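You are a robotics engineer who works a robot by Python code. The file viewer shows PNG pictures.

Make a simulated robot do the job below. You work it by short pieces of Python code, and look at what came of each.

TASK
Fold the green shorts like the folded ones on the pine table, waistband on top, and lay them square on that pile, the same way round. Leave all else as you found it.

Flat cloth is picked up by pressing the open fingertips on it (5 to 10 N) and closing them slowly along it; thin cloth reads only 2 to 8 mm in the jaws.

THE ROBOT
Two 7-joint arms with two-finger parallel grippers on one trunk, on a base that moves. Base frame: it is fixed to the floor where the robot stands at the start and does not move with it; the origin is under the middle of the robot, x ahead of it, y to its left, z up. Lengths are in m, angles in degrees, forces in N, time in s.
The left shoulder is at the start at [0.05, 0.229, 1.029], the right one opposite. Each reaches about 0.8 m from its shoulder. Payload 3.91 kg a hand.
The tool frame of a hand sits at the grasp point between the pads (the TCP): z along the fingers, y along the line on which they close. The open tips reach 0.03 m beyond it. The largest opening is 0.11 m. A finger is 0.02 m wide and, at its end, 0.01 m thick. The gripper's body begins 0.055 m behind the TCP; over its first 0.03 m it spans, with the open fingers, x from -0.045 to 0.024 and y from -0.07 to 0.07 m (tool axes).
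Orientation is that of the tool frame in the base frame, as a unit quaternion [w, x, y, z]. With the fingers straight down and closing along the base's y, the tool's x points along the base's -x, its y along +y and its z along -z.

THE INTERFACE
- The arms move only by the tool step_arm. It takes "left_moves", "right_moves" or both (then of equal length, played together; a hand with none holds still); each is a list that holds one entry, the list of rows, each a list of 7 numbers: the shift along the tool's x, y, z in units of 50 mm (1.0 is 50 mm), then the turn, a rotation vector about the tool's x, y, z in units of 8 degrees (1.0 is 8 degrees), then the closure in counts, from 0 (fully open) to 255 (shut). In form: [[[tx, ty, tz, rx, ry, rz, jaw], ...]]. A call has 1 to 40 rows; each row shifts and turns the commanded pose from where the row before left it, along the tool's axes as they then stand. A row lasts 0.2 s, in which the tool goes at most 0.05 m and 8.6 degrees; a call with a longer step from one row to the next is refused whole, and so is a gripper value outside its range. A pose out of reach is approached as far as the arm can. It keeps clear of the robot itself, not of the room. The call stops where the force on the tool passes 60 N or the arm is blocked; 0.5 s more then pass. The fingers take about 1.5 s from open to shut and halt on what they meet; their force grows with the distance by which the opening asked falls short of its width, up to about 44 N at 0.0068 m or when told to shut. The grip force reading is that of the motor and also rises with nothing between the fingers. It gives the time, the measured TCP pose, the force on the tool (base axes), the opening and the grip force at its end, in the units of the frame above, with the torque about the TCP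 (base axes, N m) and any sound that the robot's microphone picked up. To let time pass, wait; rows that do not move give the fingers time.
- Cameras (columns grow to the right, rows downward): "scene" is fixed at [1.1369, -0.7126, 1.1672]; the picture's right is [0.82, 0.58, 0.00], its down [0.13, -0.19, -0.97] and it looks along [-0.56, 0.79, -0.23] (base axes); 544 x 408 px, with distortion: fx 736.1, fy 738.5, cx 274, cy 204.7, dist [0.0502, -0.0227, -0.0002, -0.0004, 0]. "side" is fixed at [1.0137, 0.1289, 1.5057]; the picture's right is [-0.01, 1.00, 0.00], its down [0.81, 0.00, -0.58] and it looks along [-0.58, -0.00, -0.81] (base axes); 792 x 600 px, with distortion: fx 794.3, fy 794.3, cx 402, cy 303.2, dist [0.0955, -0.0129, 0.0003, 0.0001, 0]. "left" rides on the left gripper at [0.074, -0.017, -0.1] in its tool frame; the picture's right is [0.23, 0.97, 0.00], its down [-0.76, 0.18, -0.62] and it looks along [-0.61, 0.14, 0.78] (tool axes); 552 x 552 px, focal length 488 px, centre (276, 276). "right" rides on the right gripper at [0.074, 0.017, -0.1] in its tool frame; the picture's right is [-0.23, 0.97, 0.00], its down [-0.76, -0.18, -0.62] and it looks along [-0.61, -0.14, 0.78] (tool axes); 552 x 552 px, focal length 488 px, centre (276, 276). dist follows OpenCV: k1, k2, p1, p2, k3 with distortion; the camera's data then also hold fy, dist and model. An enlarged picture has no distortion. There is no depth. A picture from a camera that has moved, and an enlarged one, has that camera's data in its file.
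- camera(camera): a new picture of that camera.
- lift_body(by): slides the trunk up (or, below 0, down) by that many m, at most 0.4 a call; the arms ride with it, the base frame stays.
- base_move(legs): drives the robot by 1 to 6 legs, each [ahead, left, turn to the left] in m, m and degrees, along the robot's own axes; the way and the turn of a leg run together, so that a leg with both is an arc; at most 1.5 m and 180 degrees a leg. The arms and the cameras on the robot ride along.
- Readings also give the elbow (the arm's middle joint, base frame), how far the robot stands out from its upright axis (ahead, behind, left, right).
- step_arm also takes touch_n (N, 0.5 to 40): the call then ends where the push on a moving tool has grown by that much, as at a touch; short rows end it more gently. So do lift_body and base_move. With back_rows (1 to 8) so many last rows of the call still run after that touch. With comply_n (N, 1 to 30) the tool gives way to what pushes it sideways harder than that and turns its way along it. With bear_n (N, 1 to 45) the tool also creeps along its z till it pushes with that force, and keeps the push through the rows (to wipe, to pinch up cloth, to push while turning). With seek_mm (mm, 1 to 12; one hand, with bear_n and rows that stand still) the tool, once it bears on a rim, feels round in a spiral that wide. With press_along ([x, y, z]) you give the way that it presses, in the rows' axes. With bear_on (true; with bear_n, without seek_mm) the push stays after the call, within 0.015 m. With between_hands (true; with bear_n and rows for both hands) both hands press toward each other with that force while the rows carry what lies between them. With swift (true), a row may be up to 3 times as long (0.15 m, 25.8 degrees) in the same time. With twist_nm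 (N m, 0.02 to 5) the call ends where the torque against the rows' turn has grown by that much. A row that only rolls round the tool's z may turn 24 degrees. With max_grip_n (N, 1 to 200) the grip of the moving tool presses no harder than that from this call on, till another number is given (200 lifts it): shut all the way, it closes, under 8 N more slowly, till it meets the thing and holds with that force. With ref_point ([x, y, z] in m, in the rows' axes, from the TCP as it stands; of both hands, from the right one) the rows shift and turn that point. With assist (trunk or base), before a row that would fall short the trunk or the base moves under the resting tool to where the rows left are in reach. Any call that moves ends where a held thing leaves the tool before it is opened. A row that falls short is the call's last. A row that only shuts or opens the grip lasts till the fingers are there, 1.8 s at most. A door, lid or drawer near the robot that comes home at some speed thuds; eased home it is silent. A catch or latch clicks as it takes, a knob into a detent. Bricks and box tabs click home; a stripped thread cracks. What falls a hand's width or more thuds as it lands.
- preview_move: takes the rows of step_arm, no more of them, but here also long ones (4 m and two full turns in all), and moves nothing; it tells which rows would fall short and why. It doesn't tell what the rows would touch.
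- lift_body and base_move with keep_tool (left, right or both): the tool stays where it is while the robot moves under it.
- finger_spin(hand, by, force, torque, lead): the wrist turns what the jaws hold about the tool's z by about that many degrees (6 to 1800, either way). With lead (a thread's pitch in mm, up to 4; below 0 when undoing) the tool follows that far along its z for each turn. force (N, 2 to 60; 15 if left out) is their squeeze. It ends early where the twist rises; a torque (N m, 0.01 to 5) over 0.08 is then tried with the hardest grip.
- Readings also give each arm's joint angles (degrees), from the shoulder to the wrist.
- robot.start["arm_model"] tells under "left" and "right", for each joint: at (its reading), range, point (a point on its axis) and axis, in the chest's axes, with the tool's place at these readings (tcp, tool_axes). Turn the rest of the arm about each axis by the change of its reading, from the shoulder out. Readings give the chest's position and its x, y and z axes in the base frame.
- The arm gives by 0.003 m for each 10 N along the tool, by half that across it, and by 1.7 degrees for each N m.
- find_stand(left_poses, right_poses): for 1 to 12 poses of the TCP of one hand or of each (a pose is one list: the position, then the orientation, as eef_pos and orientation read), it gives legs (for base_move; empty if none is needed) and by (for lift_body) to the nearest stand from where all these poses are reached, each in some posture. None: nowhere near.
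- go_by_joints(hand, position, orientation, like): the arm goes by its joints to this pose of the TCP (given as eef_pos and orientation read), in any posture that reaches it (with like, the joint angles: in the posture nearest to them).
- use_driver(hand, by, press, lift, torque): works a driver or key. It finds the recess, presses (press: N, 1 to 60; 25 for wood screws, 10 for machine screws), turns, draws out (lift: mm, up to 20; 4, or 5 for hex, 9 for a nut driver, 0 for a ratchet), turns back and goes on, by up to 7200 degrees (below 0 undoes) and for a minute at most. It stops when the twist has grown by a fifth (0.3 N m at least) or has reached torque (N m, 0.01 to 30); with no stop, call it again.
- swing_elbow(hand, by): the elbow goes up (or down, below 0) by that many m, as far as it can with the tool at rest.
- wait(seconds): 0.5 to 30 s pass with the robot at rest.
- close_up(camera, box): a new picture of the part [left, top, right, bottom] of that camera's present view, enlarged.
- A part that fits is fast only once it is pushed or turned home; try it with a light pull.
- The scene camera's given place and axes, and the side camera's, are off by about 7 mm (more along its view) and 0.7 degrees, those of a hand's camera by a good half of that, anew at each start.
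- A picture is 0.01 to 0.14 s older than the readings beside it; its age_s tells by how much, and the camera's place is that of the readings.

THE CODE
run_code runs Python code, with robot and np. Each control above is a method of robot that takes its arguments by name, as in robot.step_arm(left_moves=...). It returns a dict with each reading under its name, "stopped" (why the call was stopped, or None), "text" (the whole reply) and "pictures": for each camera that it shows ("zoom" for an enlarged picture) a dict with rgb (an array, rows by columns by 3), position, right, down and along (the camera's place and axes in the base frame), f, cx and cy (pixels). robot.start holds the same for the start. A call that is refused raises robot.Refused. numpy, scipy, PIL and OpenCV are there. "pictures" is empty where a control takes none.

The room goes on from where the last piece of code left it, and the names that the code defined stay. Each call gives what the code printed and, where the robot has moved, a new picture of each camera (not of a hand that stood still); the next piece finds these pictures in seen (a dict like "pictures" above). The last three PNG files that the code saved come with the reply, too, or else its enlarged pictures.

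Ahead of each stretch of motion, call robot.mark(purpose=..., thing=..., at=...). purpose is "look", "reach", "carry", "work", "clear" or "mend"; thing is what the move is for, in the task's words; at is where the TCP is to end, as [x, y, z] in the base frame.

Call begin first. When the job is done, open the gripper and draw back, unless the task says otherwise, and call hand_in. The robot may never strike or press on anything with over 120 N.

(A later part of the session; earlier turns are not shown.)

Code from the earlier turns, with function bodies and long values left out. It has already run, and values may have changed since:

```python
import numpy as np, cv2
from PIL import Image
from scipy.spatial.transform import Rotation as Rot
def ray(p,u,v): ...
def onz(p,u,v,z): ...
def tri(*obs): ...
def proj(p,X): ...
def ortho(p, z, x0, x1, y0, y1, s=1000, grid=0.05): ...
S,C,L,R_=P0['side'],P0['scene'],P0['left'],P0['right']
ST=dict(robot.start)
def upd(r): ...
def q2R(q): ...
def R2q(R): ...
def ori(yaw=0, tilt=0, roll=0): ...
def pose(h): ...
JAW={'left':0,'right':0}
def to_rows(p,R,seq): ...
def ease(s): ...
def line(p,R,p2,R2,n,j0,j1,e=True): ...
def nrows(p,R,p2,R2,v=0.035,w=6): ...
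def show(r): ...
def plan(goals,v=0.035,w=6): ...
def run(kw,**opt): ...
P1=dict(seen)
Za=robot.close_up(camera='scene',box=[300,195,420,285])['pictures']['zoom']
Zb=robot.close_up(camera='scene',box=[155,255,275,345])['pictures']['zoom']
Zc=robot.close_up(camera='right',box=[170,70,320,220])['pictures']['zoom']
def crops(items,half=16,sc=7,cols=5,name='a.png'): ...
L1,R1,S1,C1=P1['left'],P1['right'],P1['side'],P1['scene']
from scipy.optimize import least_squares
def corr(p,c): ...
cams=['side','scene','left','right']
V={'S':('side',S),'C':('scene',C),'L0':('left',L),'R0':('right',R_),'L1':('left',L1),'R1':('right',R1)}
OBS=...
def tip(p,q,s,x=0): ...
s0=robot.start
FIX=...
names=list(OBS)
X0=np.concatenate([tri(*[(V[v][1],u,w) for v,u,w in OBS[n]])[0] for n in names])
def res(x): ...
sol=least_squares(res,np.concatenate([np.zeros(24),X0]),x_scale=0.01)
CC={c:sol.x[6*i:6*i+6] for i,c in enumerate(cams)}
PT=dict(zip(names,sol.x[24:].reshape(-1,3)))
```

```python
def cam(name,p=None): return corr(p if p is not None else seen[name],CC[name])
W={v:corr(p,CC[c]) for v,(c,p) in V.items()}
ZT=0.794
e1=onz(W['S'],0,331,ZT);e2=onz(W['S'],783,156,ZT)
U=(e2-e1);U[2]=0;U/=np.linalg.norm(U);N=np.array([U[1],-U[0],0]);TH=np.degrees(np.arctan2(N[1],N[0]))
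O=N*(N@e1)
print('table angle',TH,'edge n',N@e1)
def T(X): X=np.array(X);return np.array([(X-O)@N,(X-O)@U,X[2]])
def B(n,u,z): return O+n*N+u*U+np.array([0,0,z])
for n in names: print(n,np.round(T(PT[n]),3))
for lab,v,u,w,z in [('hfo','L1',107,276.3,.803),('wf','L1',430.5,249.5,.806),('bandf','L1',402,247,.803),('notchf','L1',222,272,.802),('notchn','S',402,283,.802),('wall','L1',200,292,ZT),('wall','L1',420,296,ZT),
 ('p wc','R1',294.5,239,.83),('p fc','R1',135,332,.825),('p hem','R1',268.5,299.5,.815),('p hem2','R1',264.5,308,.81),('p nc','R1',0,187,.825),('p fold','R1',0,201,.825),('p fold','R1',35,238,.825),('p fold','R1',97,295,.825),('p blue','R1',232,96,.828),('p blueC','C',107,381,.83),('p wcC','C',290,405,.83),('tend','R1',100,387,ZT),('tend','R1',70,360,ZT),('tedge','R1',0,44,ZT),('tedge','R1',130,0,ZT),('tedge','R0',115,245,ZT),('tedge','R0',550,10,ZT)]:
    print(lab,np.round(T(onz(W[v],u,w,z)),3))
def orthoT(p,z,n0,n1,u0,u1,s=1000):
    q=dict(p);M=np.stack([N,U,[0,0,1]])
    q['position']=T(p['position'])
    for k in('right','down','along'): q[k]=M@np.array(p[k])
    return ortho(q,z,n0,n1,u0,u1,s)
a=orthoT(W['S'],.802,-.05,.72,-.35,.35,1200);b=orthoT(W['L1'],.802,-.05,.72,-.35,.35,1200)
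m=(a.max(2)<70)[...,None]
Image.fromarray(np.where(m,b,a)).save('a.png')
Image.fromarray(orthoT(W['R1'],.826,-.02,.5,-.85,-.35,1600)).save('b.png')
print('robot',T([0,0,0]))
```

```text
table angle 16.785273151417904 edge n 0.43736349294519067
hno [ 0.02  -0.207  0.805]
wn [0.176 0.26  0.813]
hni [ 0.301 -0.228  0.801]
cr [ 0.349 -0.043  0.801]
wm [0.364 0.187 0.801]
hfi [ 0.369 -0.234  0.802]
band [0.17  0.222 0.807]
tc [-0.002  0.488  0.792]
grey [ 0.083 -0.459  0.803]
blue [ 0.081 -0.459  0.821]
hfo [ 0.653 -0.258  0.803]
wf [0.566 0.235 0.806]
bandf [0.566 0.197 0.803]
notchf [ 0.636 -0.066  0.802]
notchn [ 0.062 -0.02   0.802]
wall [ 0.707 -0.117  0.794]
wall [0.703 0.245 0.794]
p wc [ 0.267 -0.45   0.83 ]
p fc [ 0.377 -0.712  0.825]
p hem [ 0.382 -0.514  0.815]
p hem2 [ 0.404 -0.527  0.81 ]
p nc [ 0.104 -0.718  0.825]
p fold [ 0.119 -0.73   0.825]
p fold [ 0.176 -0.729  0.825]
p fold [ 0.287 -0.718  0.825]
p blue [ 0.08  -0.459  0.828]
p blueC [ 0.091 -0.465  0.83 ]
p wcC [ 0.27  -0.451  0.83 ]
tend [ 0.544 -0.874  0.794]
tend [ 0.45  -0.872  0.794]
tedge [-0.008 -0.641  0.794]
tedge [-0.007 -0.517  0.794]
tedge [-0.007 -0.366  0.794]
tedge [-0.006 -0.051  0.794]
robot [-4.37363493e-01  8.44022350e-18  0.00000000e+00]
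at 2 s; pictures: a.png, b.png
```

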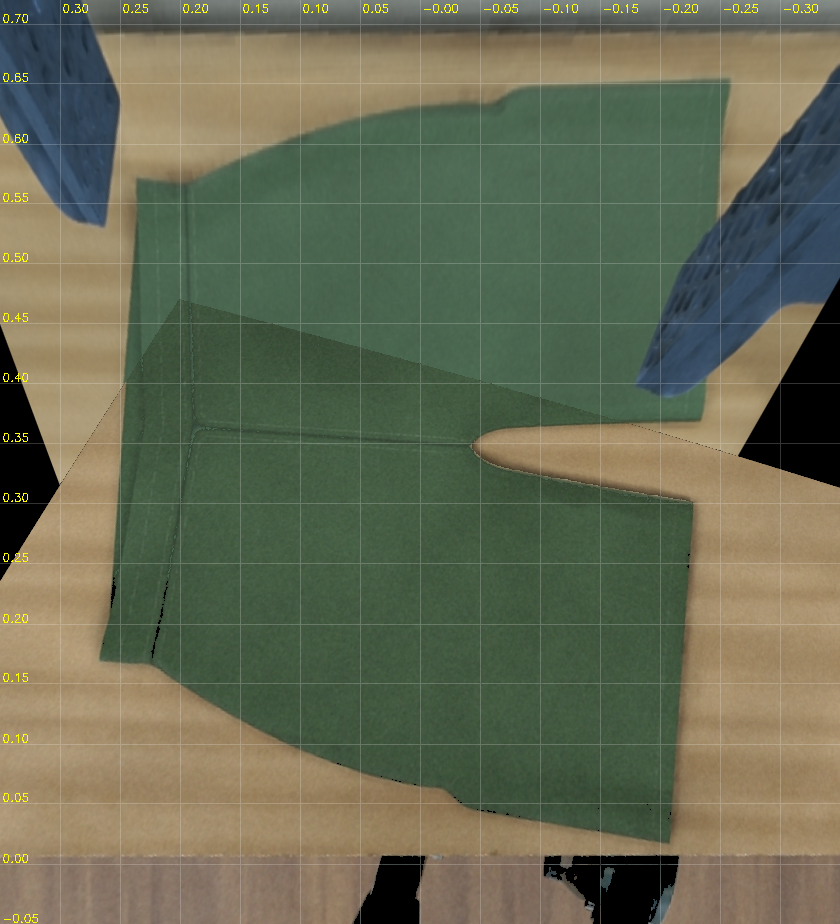

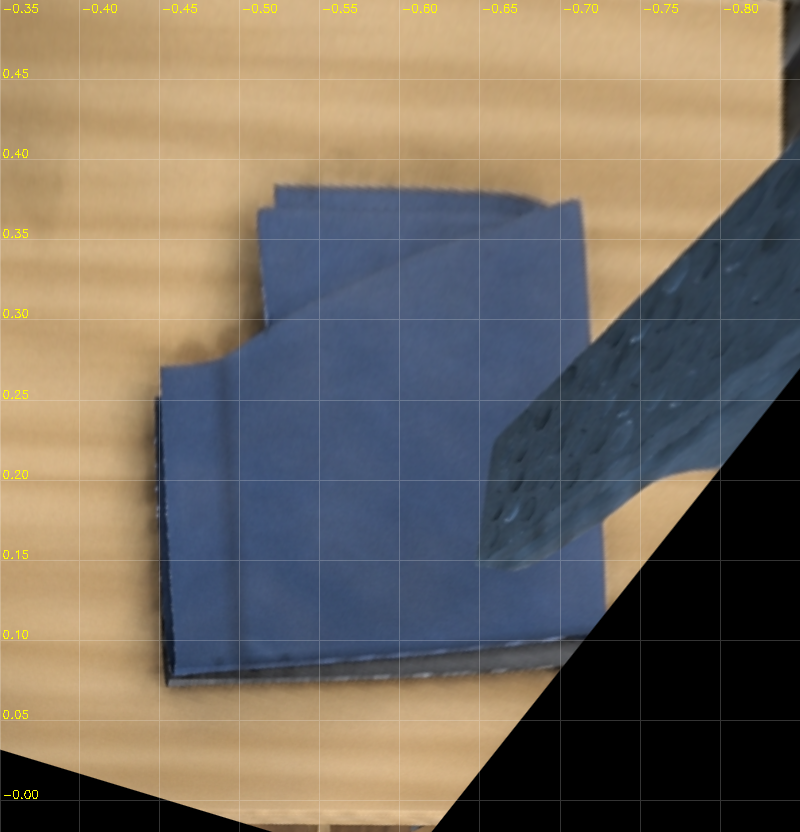

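```python
def base_leg(n,u,head):
    x,y,h=ST['robot x, y, heading'];tgt=B(n,u,0)[:2];d=tgt-np.array([x,y]);a=np.radians(head-h)
    mid=np.radians(h)+a/2;k=1 if abs(a)<1e-6 else (a/2)/np.sin(a/2)
    return [float(k*(d[0]*np.cos(mid)+d[1]*np.sin(mid))),float(k*(-d[0]*np.sin(mid)+d[1]*np.cos(mid))),float(head-h)]
leg=base_leg(-0.40,0.02,17.0);print(leg)
robot.mark(purpose='reach',thing='the green shorts',at=list(B(0.045,-0.17,0.83)))
r=upd(robot.base_move(legs=[leg]));show(r)
print(T([*ST['robot x, y, heading'][:2],0]))
```

```text
[0.03397614103581168, 0.02654932367644712, 17.1]
t 4.0 stopped None
left [0.4553, 0.413, 1.1506] [0.155, -0.147, 0.977, 0.024] F [0.2, 0.2, -0.1] open 0.11 grip 0.1 J [139.4, 35.7, -112.5, 74.5, 114.8, -94.0, 34.8]
right [0.5851, -0.0812, 1.1494] [0.083, -0.266, 0.96, 0.025] F [0.1, 0.3, -0.1] open 0.11 grip 0.0 J [126.3, 40.0, -89.9, 70.4, -73.5, 111.5, -159.5]
base [0.0285, 0.0338, 17.3] chest [0.028, 0.0313, 1.0291] out [0.55, 0.3, 0.46, 0.48]

[-0.40031681  0.02412952  0.        ]
at 4 s; pictures: scene, right, left, side
```

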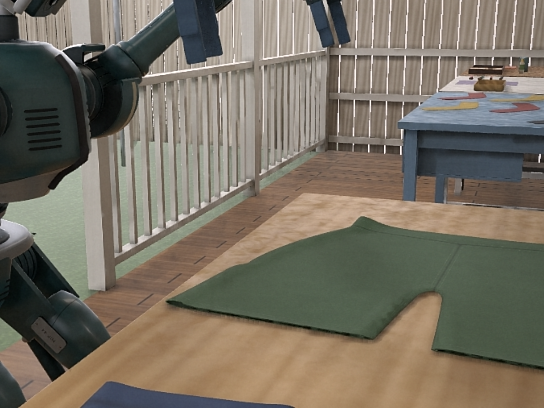

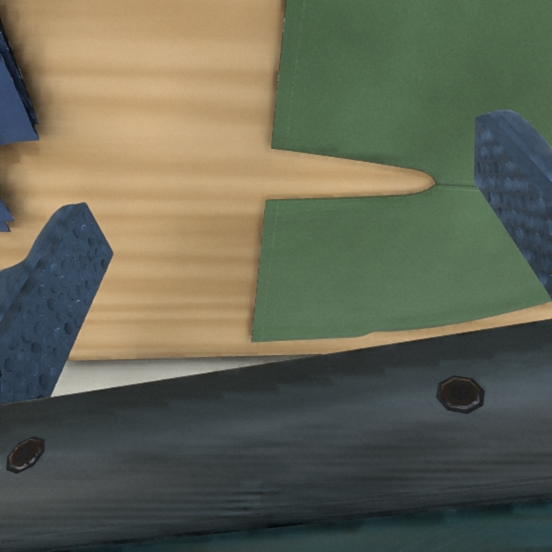

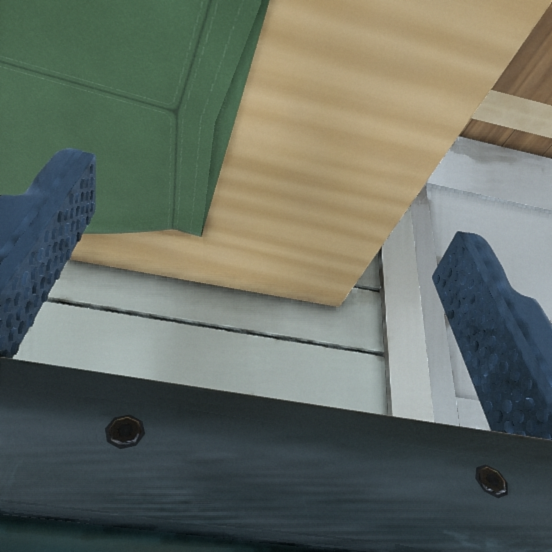

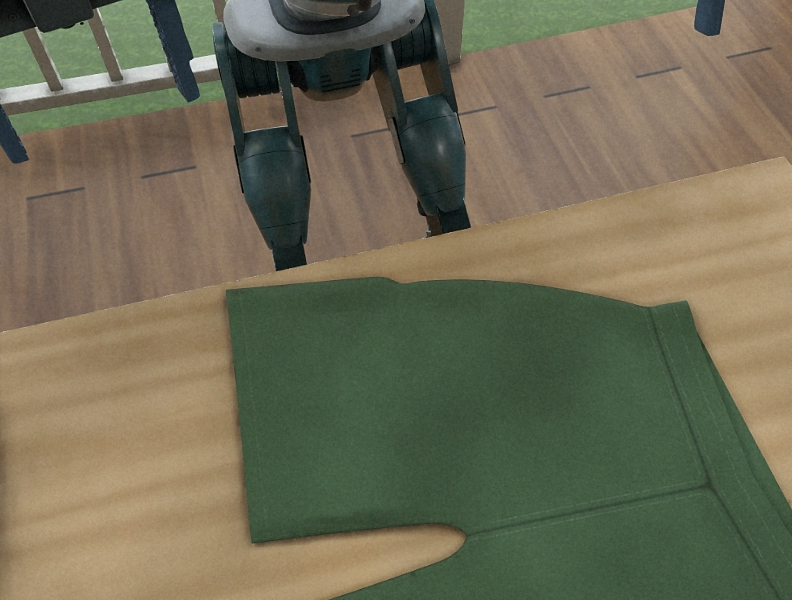

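```python
P2=dict(seen)
def cnt(o): return 255*(1-o/0.11)
YW=TH-3.8-90
gL=np.array([0.181,0.208]);gR=np.array([0.046,-0.168])
RG=ori(YW)
def seq_through(h,wps,start=None,ns=None):
    p,R=start if start else pose(h);out=[];j=JAW[h]
    for i,(p2,R2,j2) in enumerate(wps):
        n=ns[i] if ns else nrows(p,R,p2,R2)
        out+=line(p,R,np.array(p2),R2,n,j,j2);p,R,j=np.array(p2),R2,j2
    return out
def prev(wl,wr):
    kw={}
    if wl: kw['left_moves']=[to_rows(*pose('left'),wl)]
    if wr: kw['right_moves']=[to_rows(*pose('right'),wr)]
    r=robot.preview_move(**kw);print(r['text']);return r
j=cnt(.047)
wl=[(B(*gL,.86),RG,j),(B(*gL,.825),RG,j),(B(-.03,.222,.905),RG,j),(B(.03,.218,.96),RG,j),(B(.04,.218,.96),RG,j),(B(.14,.21,.85),RG,j)]
wr=[(B(*gR,.86),RG,j),(B(*gR,.825),RG,j),(B(-.14,-.155,.96),RG,j),(B(0.0,-.165,1.07),RG,j),(B(.1,-.17,1.0),RG,j),(B(.22,-.18,.85),RG,j)]
r=prev(wl,wr);print(r.keys())
```

```text
every row is in reach
dict_keys(['stopped', 'text', 'every row is in reach', 'pictures'])
at 4 s; pictures: scene, side
```

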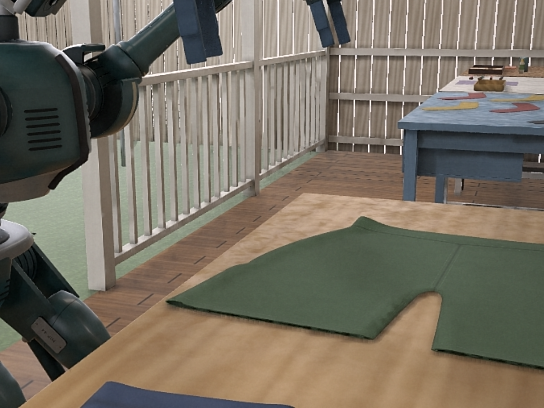

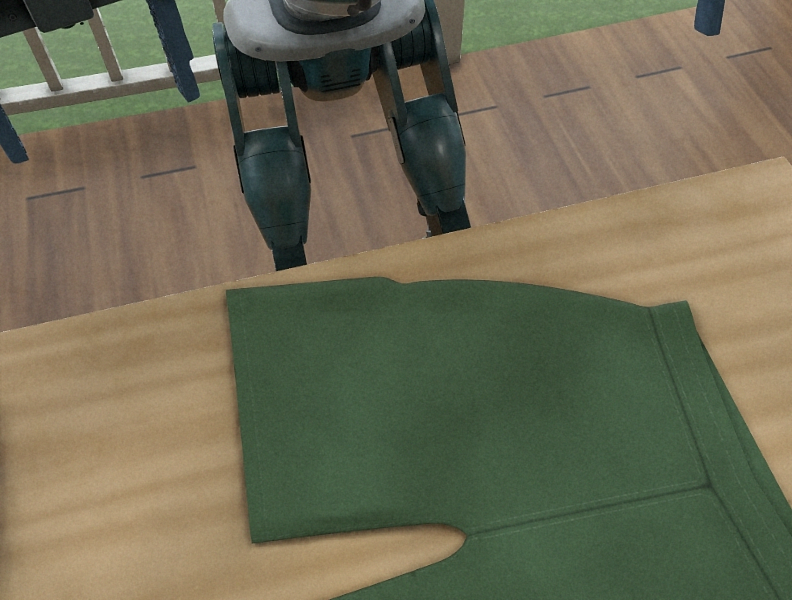

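```python
robot.mark(purpose='reach',thing='the green shorts',at=list(B(*gR,.855)))
kw=plan({'left':(B(*gL,.858),RG,j),'right':(B(*gR,.855),RG,j)},v=0.04,w=8)
r=run(kw)
for h in('left','right'): print(h,T(pose(h)[0]))
```

```text
t 8.0 stopped None
left [0.5314, 0.3784, 0.8577] [0.001, 0.621, 0.784, 0.0] F [0.1, 0.1, 0.2] open 0.047 grip 0.0 J [103.2, 25.4, -111.4, 65.4, 107.6, -81.1, -57.5]
right [0.5117, -0.0213, 0.855] [-0.001, 0.623, 0.782, -0.001] F [0.2, 0.5, 0.1] open 0.047 grip 0.0 J [108.0, 44.6, -110.1, 106.0, -79.5, 79.7, -27.7]
base [0.0285, 0.034, 17.3] chest [0.0281, 0.0317, 1.0293] out [0.64, 0.3, 0.41, 0.5]

left [0.18067207 0.20881706 0.8577    ]
right [ 0.04638376 -0.16816414  0.855     ]
at 8 s; pictures: scene, right, left, side
```

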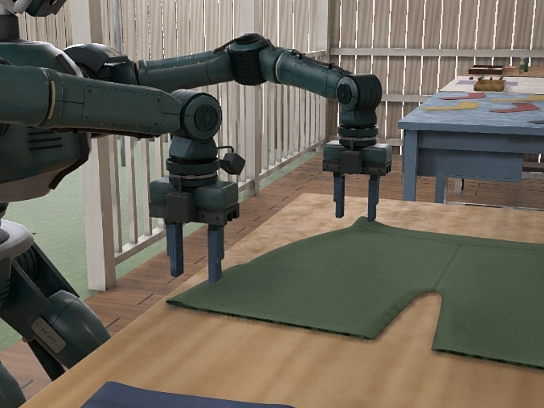

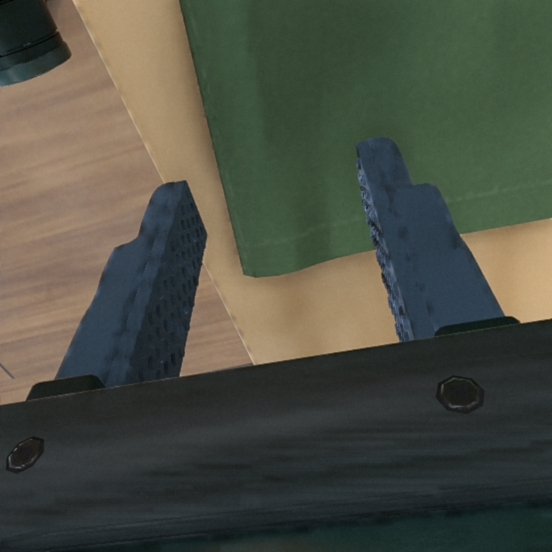

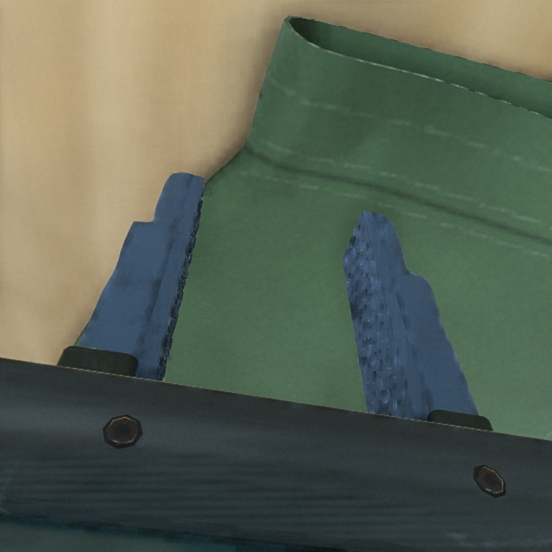

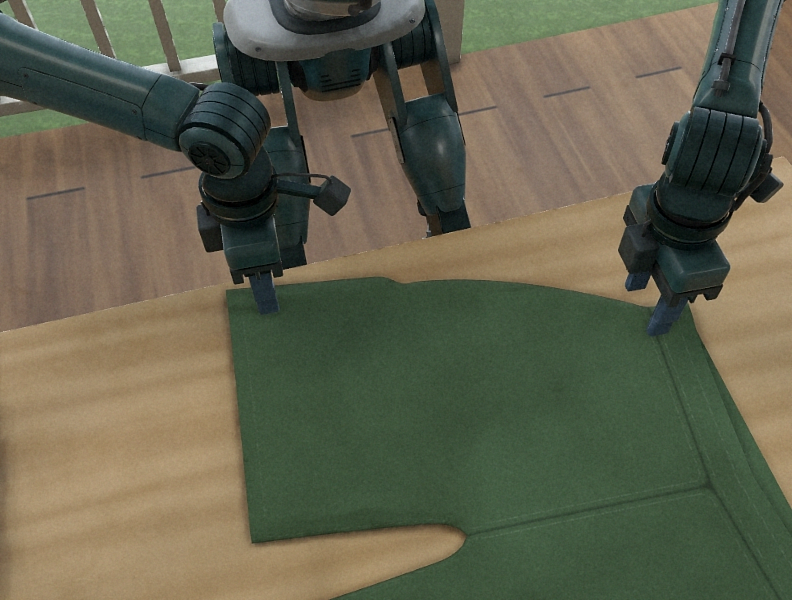

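```python
def draw_tips(h,p,z,name,op=None):
    im=np.ascontiguousarray(p['rgb']).copy();P,R=pose(h);op=op or ST[h+'_opening']
    for zz,col in((None,(255,255,0)),(z,(255,0,0))):
        for s in(-1,1):
            c=np.array([P+R.apply([x,s*(op/2+y),.03]) for x,y in((-.01,0),(.01,0),(.01,.01),(-.01,.01))])
            if zz: c[:,2]=zz
            cv2.polylines(im,[np.round(proj(p,c)[0]).astype(np.int32)],True,col,1)
    Image.fromarray(im).save(name)
draw_tips('left',cam('left'),.80,'a.png');draw_tips('right',cam('right'),.80,'b.png')
print(tri((cam('right'),244,275),(W['S'],225.7,289.4)),tri((cam('left'),246,146),(W['S'],648.6,306.6)))
```

```text
(array([ 0.50025656, -0.06515382,  0.80867705]), [0.0004, 0.0004]) (array([0.51934401, 0.38561944, 0.81223884]), [0.001, 0.001])
at 8 s; pictures: a.png, b.png
```

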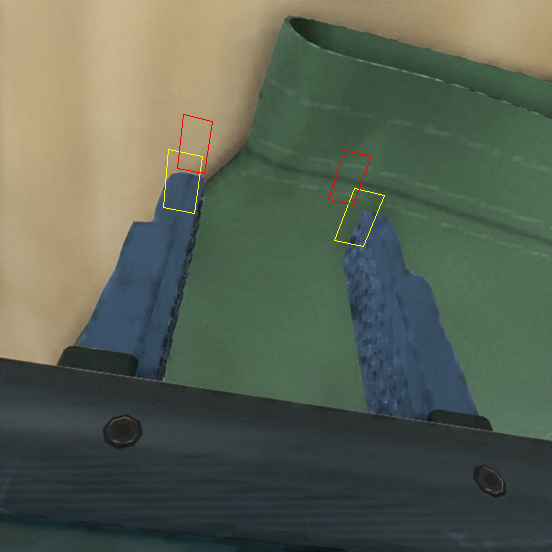

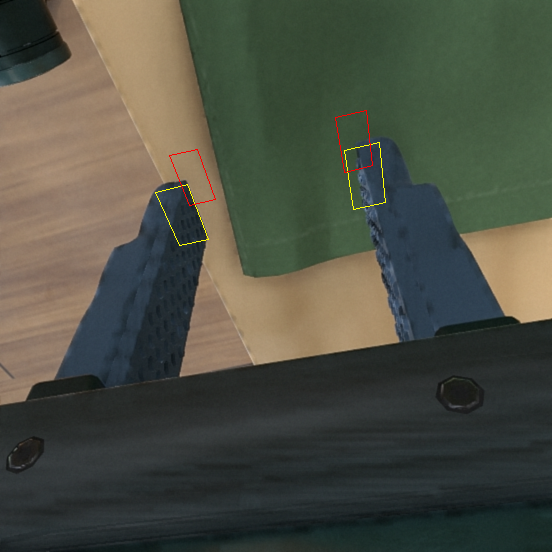

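```python
robot.mark(purpose='reach',thing='the green shorts',at=list(B(*gR,.826)))
r=run(plan({'left':(B(gL[0]+.001,gL[1],.836),RG),'right':(B(gR[0]+.001,gR[1],.836),RG)},v=0.012))
still=lambda h,n:[[0,0,0,0,0,0,JAW[h]] for _ in range(n)]
r=run({'left_moves':[still('left',7)],'right_moves':[still('right',7)]},bear_n=7)
for h in('left','right'): print(h,T(pose(h)[0]))
```

```text
t 9.0 stopped None
left [0.5333, 0.3781, 0.8366] [0.001, 0.625, 0.781, 0.0] F [0.0, 0.3, 0.1] open 0.047 grip 0.0 J [101.0, 25.1, -111.5, 64.9, 106.4, -79.3, -57.9]
right [0.5122, -0.0208, 0.8359] [-0.001, 0.622, 0.783, 0.0] F [0.1, -0.1, 0.3] open 0.047 grip 0.1 J [107.0, 44.1, -112.2, 105.9, -80.8, 77.0, -27.7]
base [0.0285, 0.034, 17.3] chest [0.0282, 0.0316, 1.0288] out [0.64, 0.3, 0.41, 0.5]

t 10.7 stopped None
left [0.5331, 0.3782, 0.833] [0.003, 0.624, 0.782, 0.003] F [-1.7, 0.8, 7.4] open 0.0468 grip 0.0 J [100.5, 25.2, -111.5, 65.1, 105.9, -78.6, -57.7]
right [0.5119, -0.0206, 0.8295] [0.003, 0.623, 0.782, 0.003] F [-0.4, -0.4, 6.1] open 0.0468 grip 0.0 J [106.2, 44.0, -112.6, 106.1, -82.1, 76.2, -27.0]
base [0.0285, 0.034, 17.3] chest [0.0271, 0.0313, 1.0288] out [0.64, 0.3, 0.41, 0.5]

left [0.18224188 0.20813465 0.833     ]
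right [ 0.04677738 -0.16755172  0.8295    ]
at 11 s; pictures: scene, right, left, side
```

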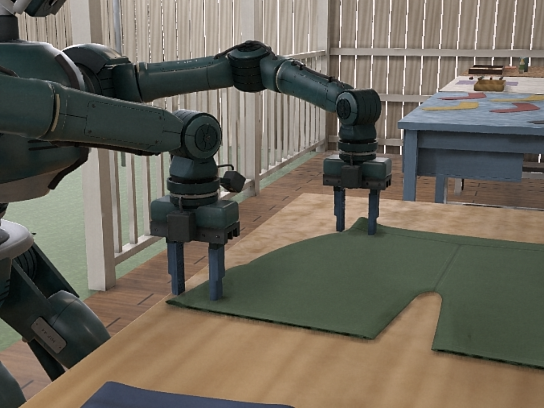

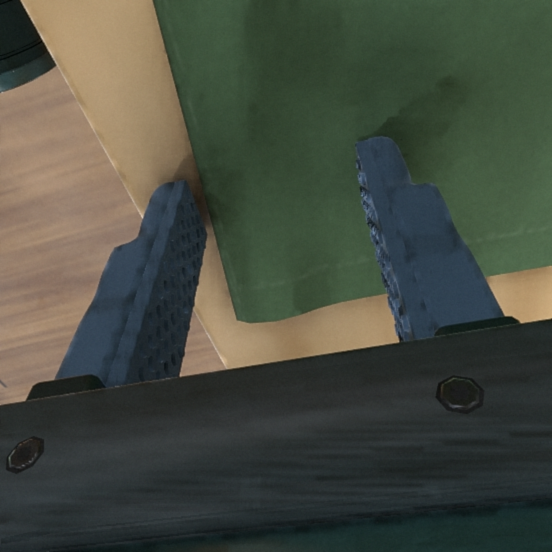

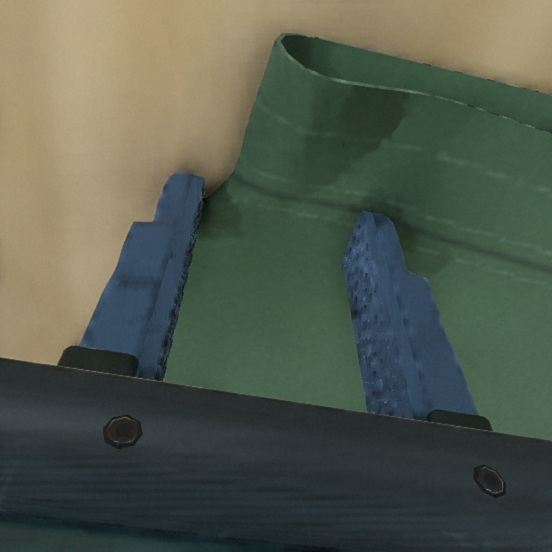

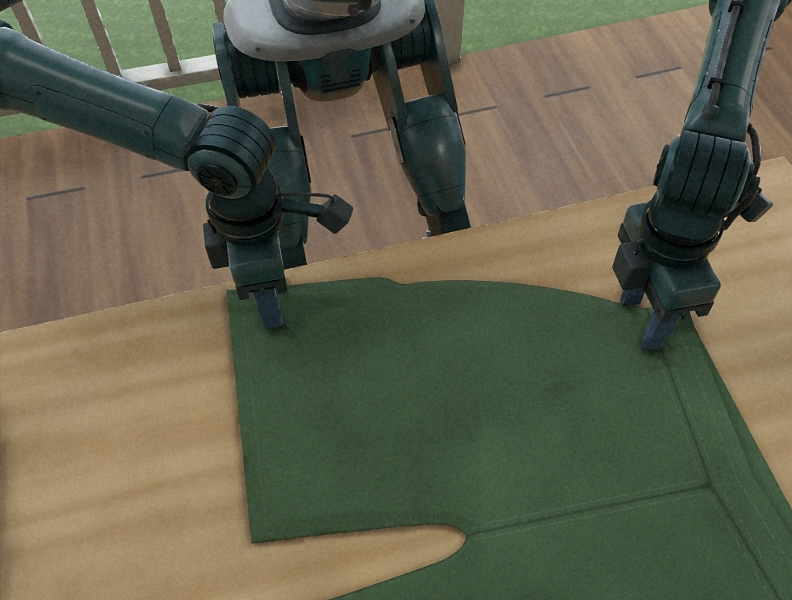

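```python
robot.mark(purpose='work',thing='the green shorts',at=list(pose('right')[0]))
def shut_rows(h,n): return [[0,0,0,0,0,0,float(JAW[h]+(255-JAW[h])*(i+1)/n)] for i in range(n)]+[[0,0,0,0,0,0,255.]]*2
r=run({'left_moves':[shut_rows('left',9)],'right_moves':[shut_rows('right',9)]},bear_n=7)
for h in('left','right'): print(h,T(pose(h)[0]))
```

```text
t 19.5 stopped None
left [0.5343, 0.377, 0.8338] [0.003, 0.624, 0.782, 0.002] F [0.2, -0.6, 8.0] open 0.0059 grip 8.3 J [100.2, 25.1, -110.9, 64.7, 105.7, -79.0, -57.7]
right [0.513, -0.0196, 0.8298] [0.002, 0.623, 0.782, 0.005] F [1.3, 2.4, 6.6] open 0.0034 grip 44.4 J [106.0, 44.0, -112.3, 106.0, -82.1, 76.1, -27.1]
base [0.0285, 0.034, 17.3] chest [0.0273, 0.0314, 1.0288] out [0.64, 0.3, 0.41, 0.5]

left [0.18304421 0.20663923 0.8338    ]
right [ 0.0481193  -0.16691199  0.8298    ]
at 20 s; pictures: scene, right, left, side
```

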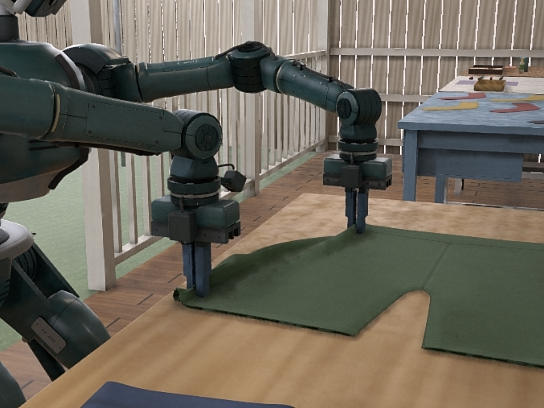

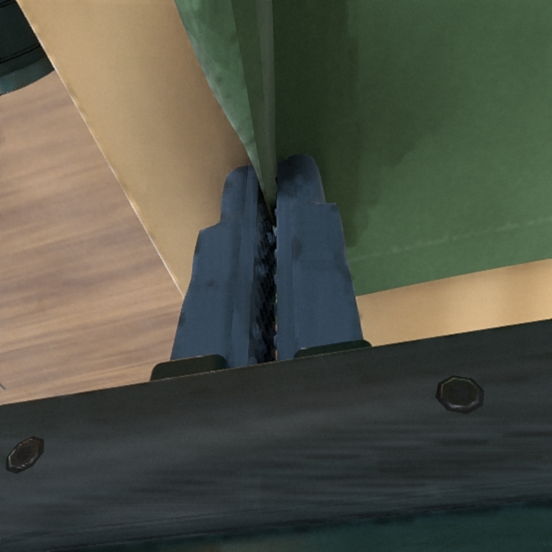

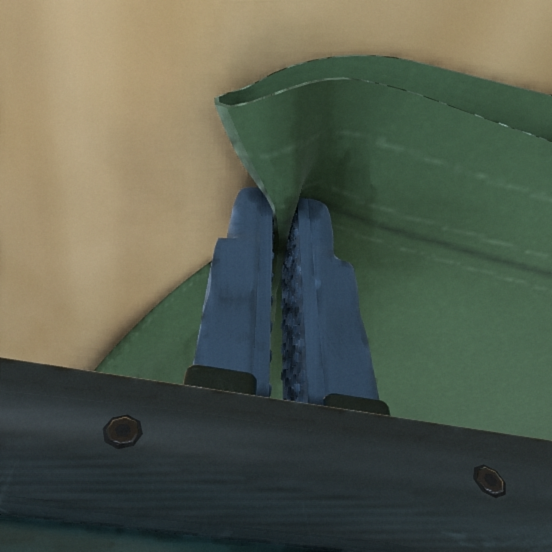

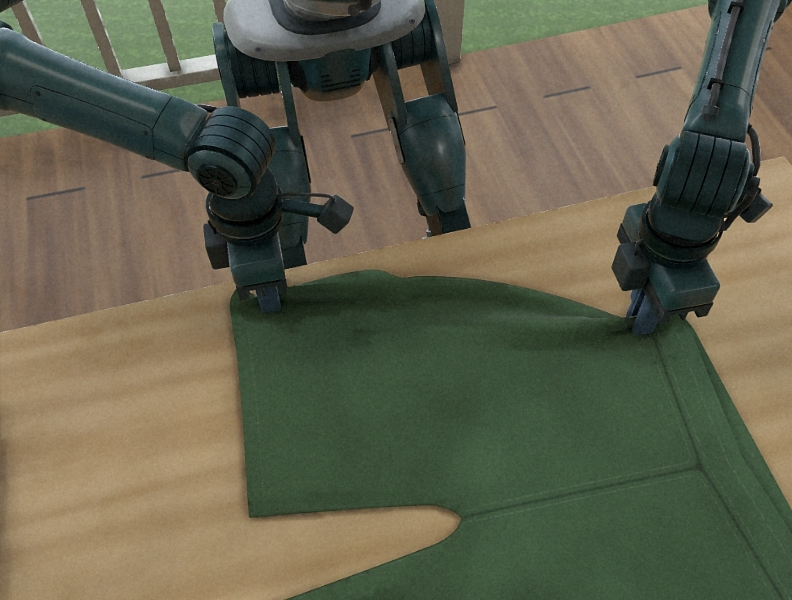

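```python
r=upd(robot.wait(seconds=0.5));show(r)
Image.fromarray(orthoT(cam('side'),.803,-.05,.5,-.35,.35,1200)).save('a.png')
Image.fromarray(orthoT(cam('scene'),.803,-.05,.6,-.35,.35,1200)).save('b.png')
```

```text
t 21.6 stopped None
left [0.5343, 0.377, 0.8338] [0.003, 0.624, 0.782, 0.002] F [0.2, -0.6, 8.1] open 0.0059 grip 8.5 J [100.2, 25.1, -110.9, 64.8, 105.7, -79.0, -57.7]
right [0.513, -0.0196, 0.8298] [0.002, 0.623, 0.782, 0.004] F [1.4, 2.4, 6.7] open 0.0034 grip 43.9 J [106.0, 44.0, -112.3, 106.0, -82.1, 76.1, -27.1]
base [0.0285, 0.034, 17.3] chest [0.0273, 0.0314, 1.0288] out [0.64, 0.3, 0.41, 0.5]
at 22 s; pictures: scene, side, a.png, b.png
```

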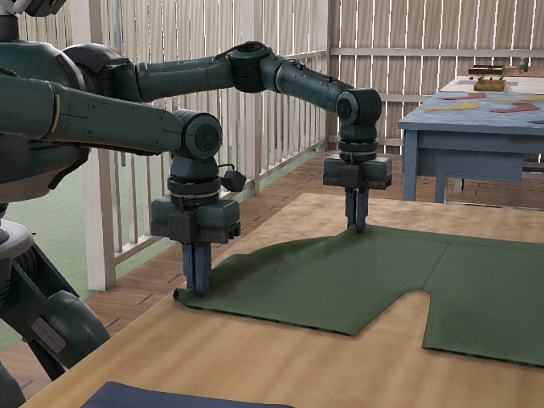

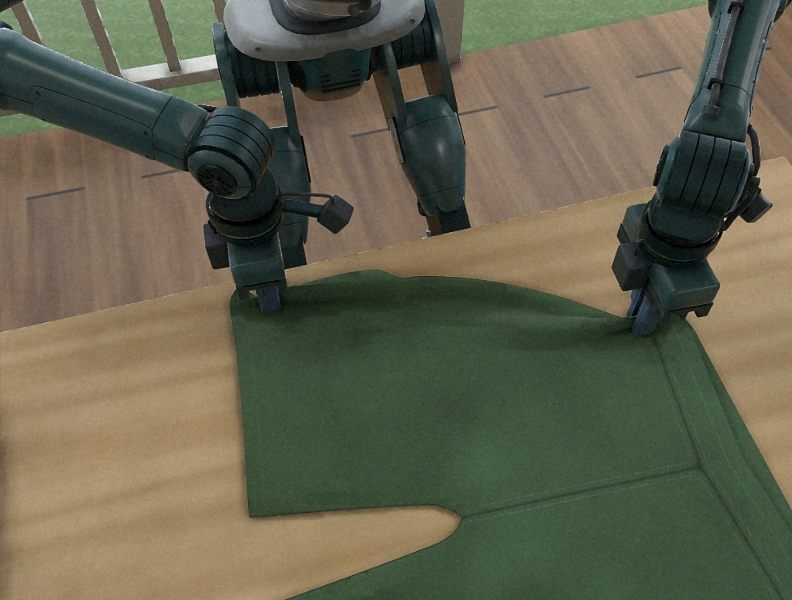

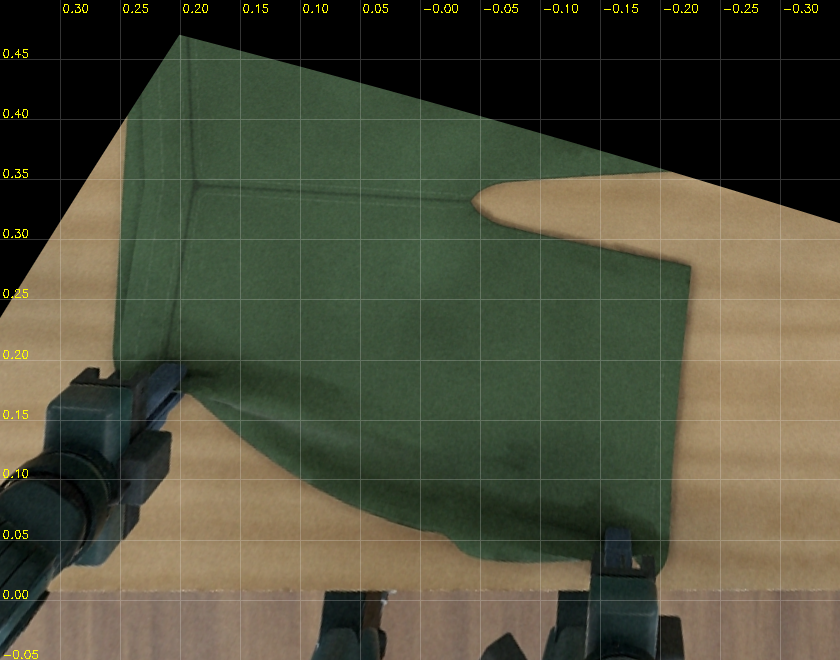

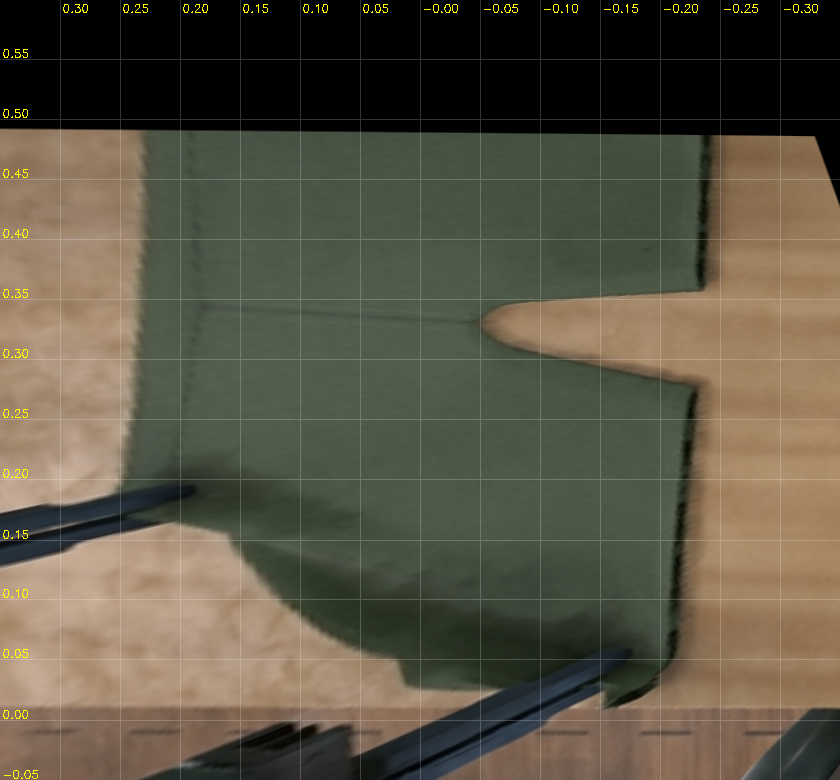

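```python
from scipy.interpolate import CubicSpline, PchipInterpolator
def spline(pts,n,e=True,t=None):
    pts=np.array(pts,float)
    if t is None:
        t=np.r_[0,np.cumsum(np.linalg.norm(np.diff(pts[:,:3],axis=0),axis=1))]
    t=np.array(t,float);t/=t[-1]
    f=PchipInterpolator(t,pts);s=np.arange(1,n+1)/n
    return f(ease(s) if e else s)
def both(sl,sr,**opt):
    kw={'left_moves':[to_rows(*pose('left'),sl)],'right_moves':[to_rows(*pose('right'),sr)]}
    return kw
tl=T(pose('left')[0]);tr=T(pose('right')[0])
tt=[0,.2,.55,1]
pl=spline([tl,[tl[0]-.012,.2075,.865],[.085,.212,.903],[-.026,.217,.908]],16,t=tt)
pr=spline([tr,[tr[0]-.012,-.166,.878],[-.035,-.161,.945],[-.143,-.155,.955]],16,t=tt)
kw=both([(B(*p),RG,255) for p in pl],[(B(*p),RG,255) for p in pr])
print(robot.preview_move(**kw)['text'])
robot.mark(purpose='work',thing='the green shorts',at=list(B(*pr[-1])))
r=run(kw)
for h in('left','right'): print(h,T(pose(h)[0]))
```

```text
every row is in reach
t 25.7 stopped None
left [0.3312, 0.3271, 0.9046] [-0.004, 0.625, 0.781, -0.001] F [0.2, -0.7, -0.5] open 0.0053 grip 6.9 J [118.3, 51.0, -109.7, 121.0, 106.6, -84.0, -28.3]
right [0.327, -0.0636, 0.9518] [-0.002, 0.624, 0.782, -0.002] F [0.6, 1.3, -0.7] open 0.0034 grip 44.0 J [127.8, 55.7, -100.0, 140.8, -59.7, 87.8, -3.1]
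base [0.0285, 0.034, 17.3] chest [0.0285, 0.0318, 1.0289] out [0.44, 0.3, 0.52, 0.54]

left [-0.02581287  0.21751767  0.9046    ]
right [-0.14266251 -0.15532318  0.9518    ]
at 26 s; pictures: scene, right, left, side
```

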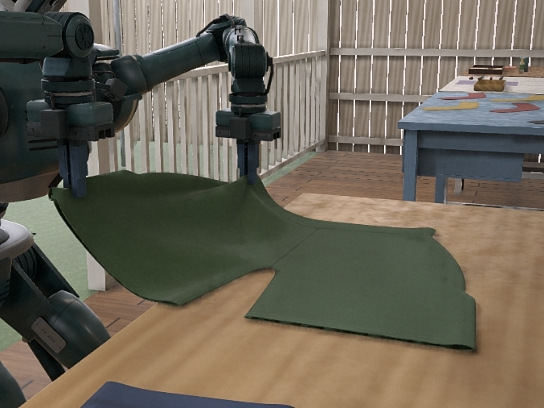

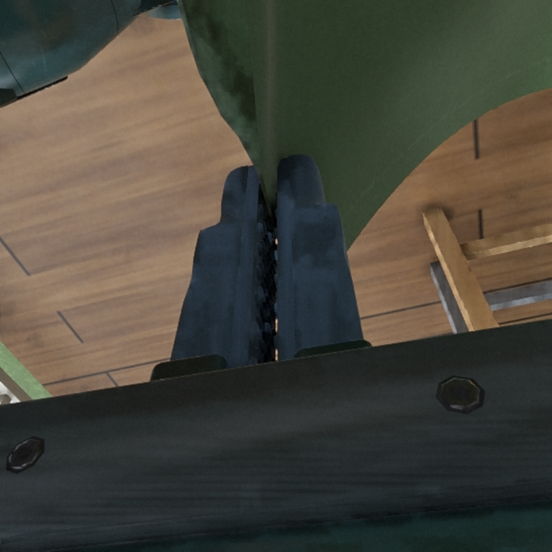

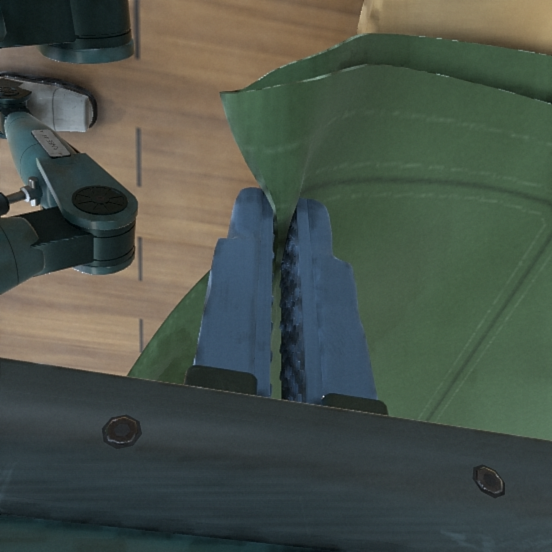

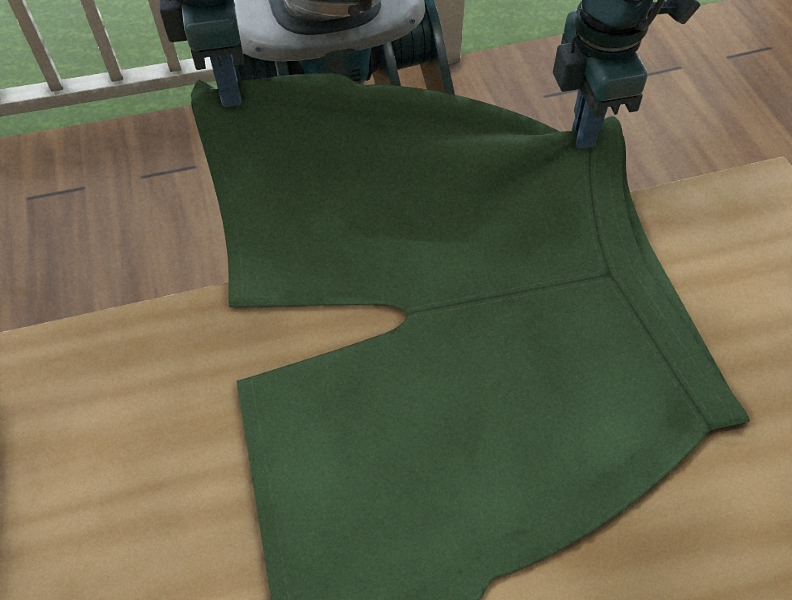

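```python
P3=dict(seen)
Sd=cam('side');Sc=cam('scene')
Image.fromarray(orthoT(Sd,.804,-.05,.5,-.35,.35,1400)).save('a.png')
for lab,p,u,w,z in [('cr',Sd,406,315,.805),('wm',Sd,609,274,.806),('hfi',Sd,237,381,.805),('wf',Sd,749,420,.81),('bandf',Sd,710,432,.807),('notch',Sd,492,579,.805),('hfo',Sc,474,348,.803),('hfi',Sc,245,317,.805),('hni',Sd,229,306,.805)]:
    print(lab,np.round(T(onz(p,u,w,z)),3))
print(T(tri((Sd,237,381),(Sc,245,317))[0]),T(tri((Sd,406,315),(Sc,272,267))[0]))
```

```text
cr [ 0.107 -0.028  0.805]
wm [0.117 0.202 0.806]
hfi [ 0.137 -0.214  0.805]
wf [0.317 0.251 0.81 ]
bandf [0.318 0.212 0.807]
notch [ 0.391 -0.034  0.805]
hfo [ 0.414 -0.217  0.803]
hfi [ 0.139 -0.224  0.805]
hni [ 0.042 -0.207  0.805]
[ 0.13458484 -0.21422217  0.80077769] [ 0.10580438 -0.02765116  0.80256393]
at 26 s; pictures: a.png
```

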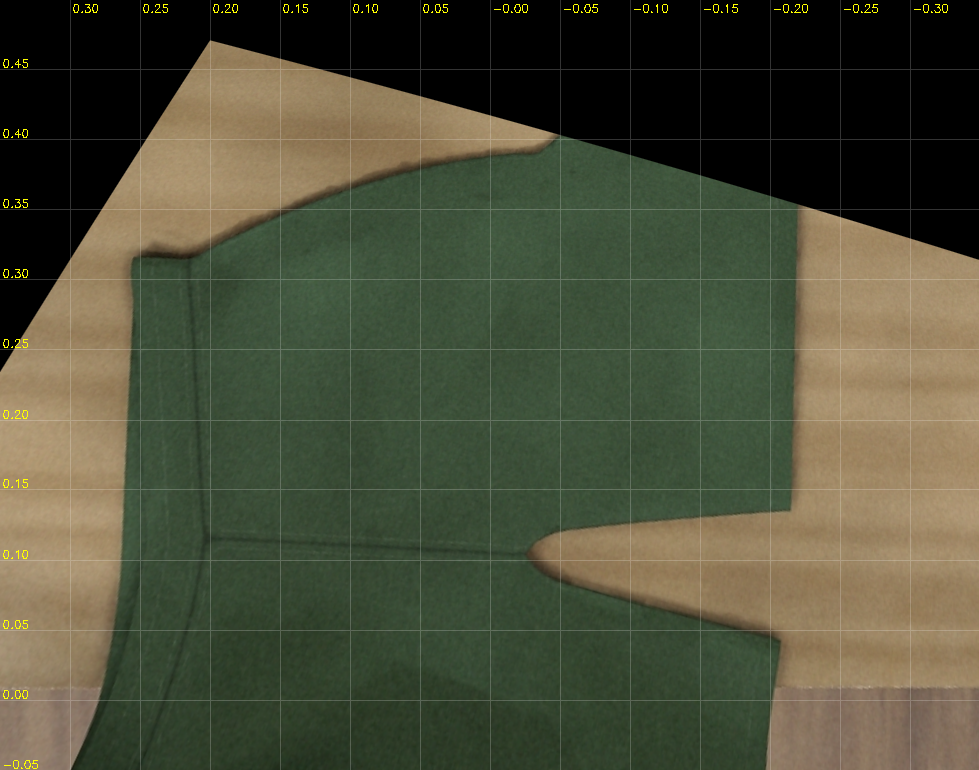

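```python
def onu(p,u,v,uu):
    o,d=ray(p,u,v);t=(uu-T(o)[1])/(d@U);return T(o+d*t)
Lc=cam('left',P3['left'])
print('knee',onu(Lc,136,225,-.126),'foot',T(onz(Lc,97,108,0.03)),'lknee',onu(Lc,133,20,.174),onu(Lc,133,55,.124))
print('scene knee',onu(cam('scene',P3['scene']),110,338,.2),'chest',onu(cam('scene',P2['scene']),93,150,.05),'pelvis',onu(cam('scene',P2['scene']),35,238,.03))
Rc=cam('right',P3['right'])
print('table leg foot',T(onz(Rc,432,210,0)),'other',T(onz(Rc,435,262,0)),'rail',T(onz(Rc,50,397,0.1)))
tl=T(pose('left')[0]);tr=T(pose('right')[0])
tt=[0,.5,1]
pl=spline([tl,[.002,.215,.937],[.031,.212,.958]],9,t=tt)
pr=spline([tr,[-.075,-.159,1.025],[.014,-.164,1.072]],9,t=tt)
kw=both([(B(*p),RG,255) for p in pl],[(B(*p),RG,255) for p in pr])
print(robot.preview_move(**kw)['text'])
```

```text
knee [-0.18689157 -0.126       0.38851572] foot [-0.34653223 -0.09916299  0.03      ] lknee [-0.16410891  0.174       0.47506385] [-0.17926464  0.124       0.41545665]
scene knee [-0.32549118  0.2         0.52549086] chest [-0.24195768  0.05        0.94641268] pelvis [-0.35810455  0.03        0.78534672]
table leg foot [ 0.06502795 -0.81349551  0.        ] other [ 0.05546221 -0.98222409  0.        ] rail [-1.16919496 -1.07507965  0.1       ]
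every row is in reach
at 26 s; pictures: scene, side
```

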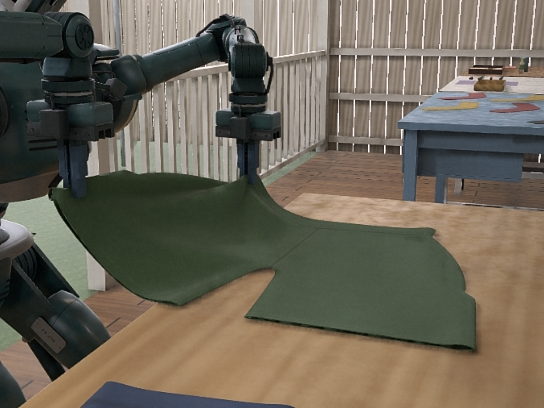

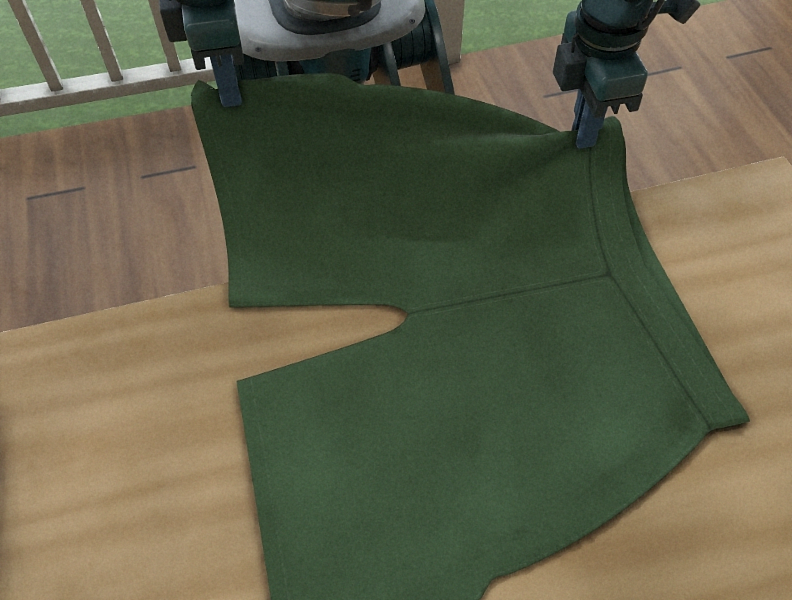

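```python
robot.mark(purpose='work',thing='the green shorts',at=list(B(.174,-.165,1.072)))
r=run(kw)
r=upd(robot.base_move(legs=[[0.16,-0.006,0]]));show(r)
for h in('left','right'): print(h,T(pose(h)[0]))
print(T([*ST['robot x, y, heading'][:2],0]))
```

```text
t 28.1 stopped None
left [0.3874, 0.3384, 0.9579] [0.001, 0.621, 0.784, 0.0] F [0.4, -1.3, -0.1] open 0.0053 grip 6.8 J [120.5, 44.2, -107.2, 105.1, 111.9, -89.1, -36.4]
right [0.4796, -0.0256, 1.0723] [0.0, 0.621, 0.784, -0.004] F [-0.4, 1.5, -1.2] open 0.0034 grip 44.2 J [128.3, 41.4, -98.1, 96.6, -59.1, 104.3, -29.1]
base [0.0285, 0.034, 17.3] chest [0.0285, 0.032, 1.0301] out [0.5, 0.3, 0.5, 0.48]

t 29.9 stopped None
left [0.5398, 0.3776, 0.9584] [0.001, 0.622, 0.783, -0.001] F [0.3, -1.4, -0.2] open 0.0053 grip 6.3 J [120.6, 44.2, -107.1, 105.1, 112.0, -89.2, -36.4]
right [0.6311, 0.0134, 1.0715] [0.002, 0.623, 0.783, -0.002] F [-0.3, 1.4, -1.1] open 0.0034 grip 44.1 J [128.4, 41.5, -98.0, 97.0, -59.3, 104.1, -28.8]
base [0.1794, 0.0731, 16.9] chest [0.1804, 0.0713, 1.0301] out [0.5, 0.3, 0.5, 0.49]

left [0.18848315 0.20562535 0.9584    ]
right [ 0.17071744 -0.1694236   1.0715    ]
[-0.24449682  0.01817732  0.        ]
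at 30 s; pictures: scene, right, left, side
```

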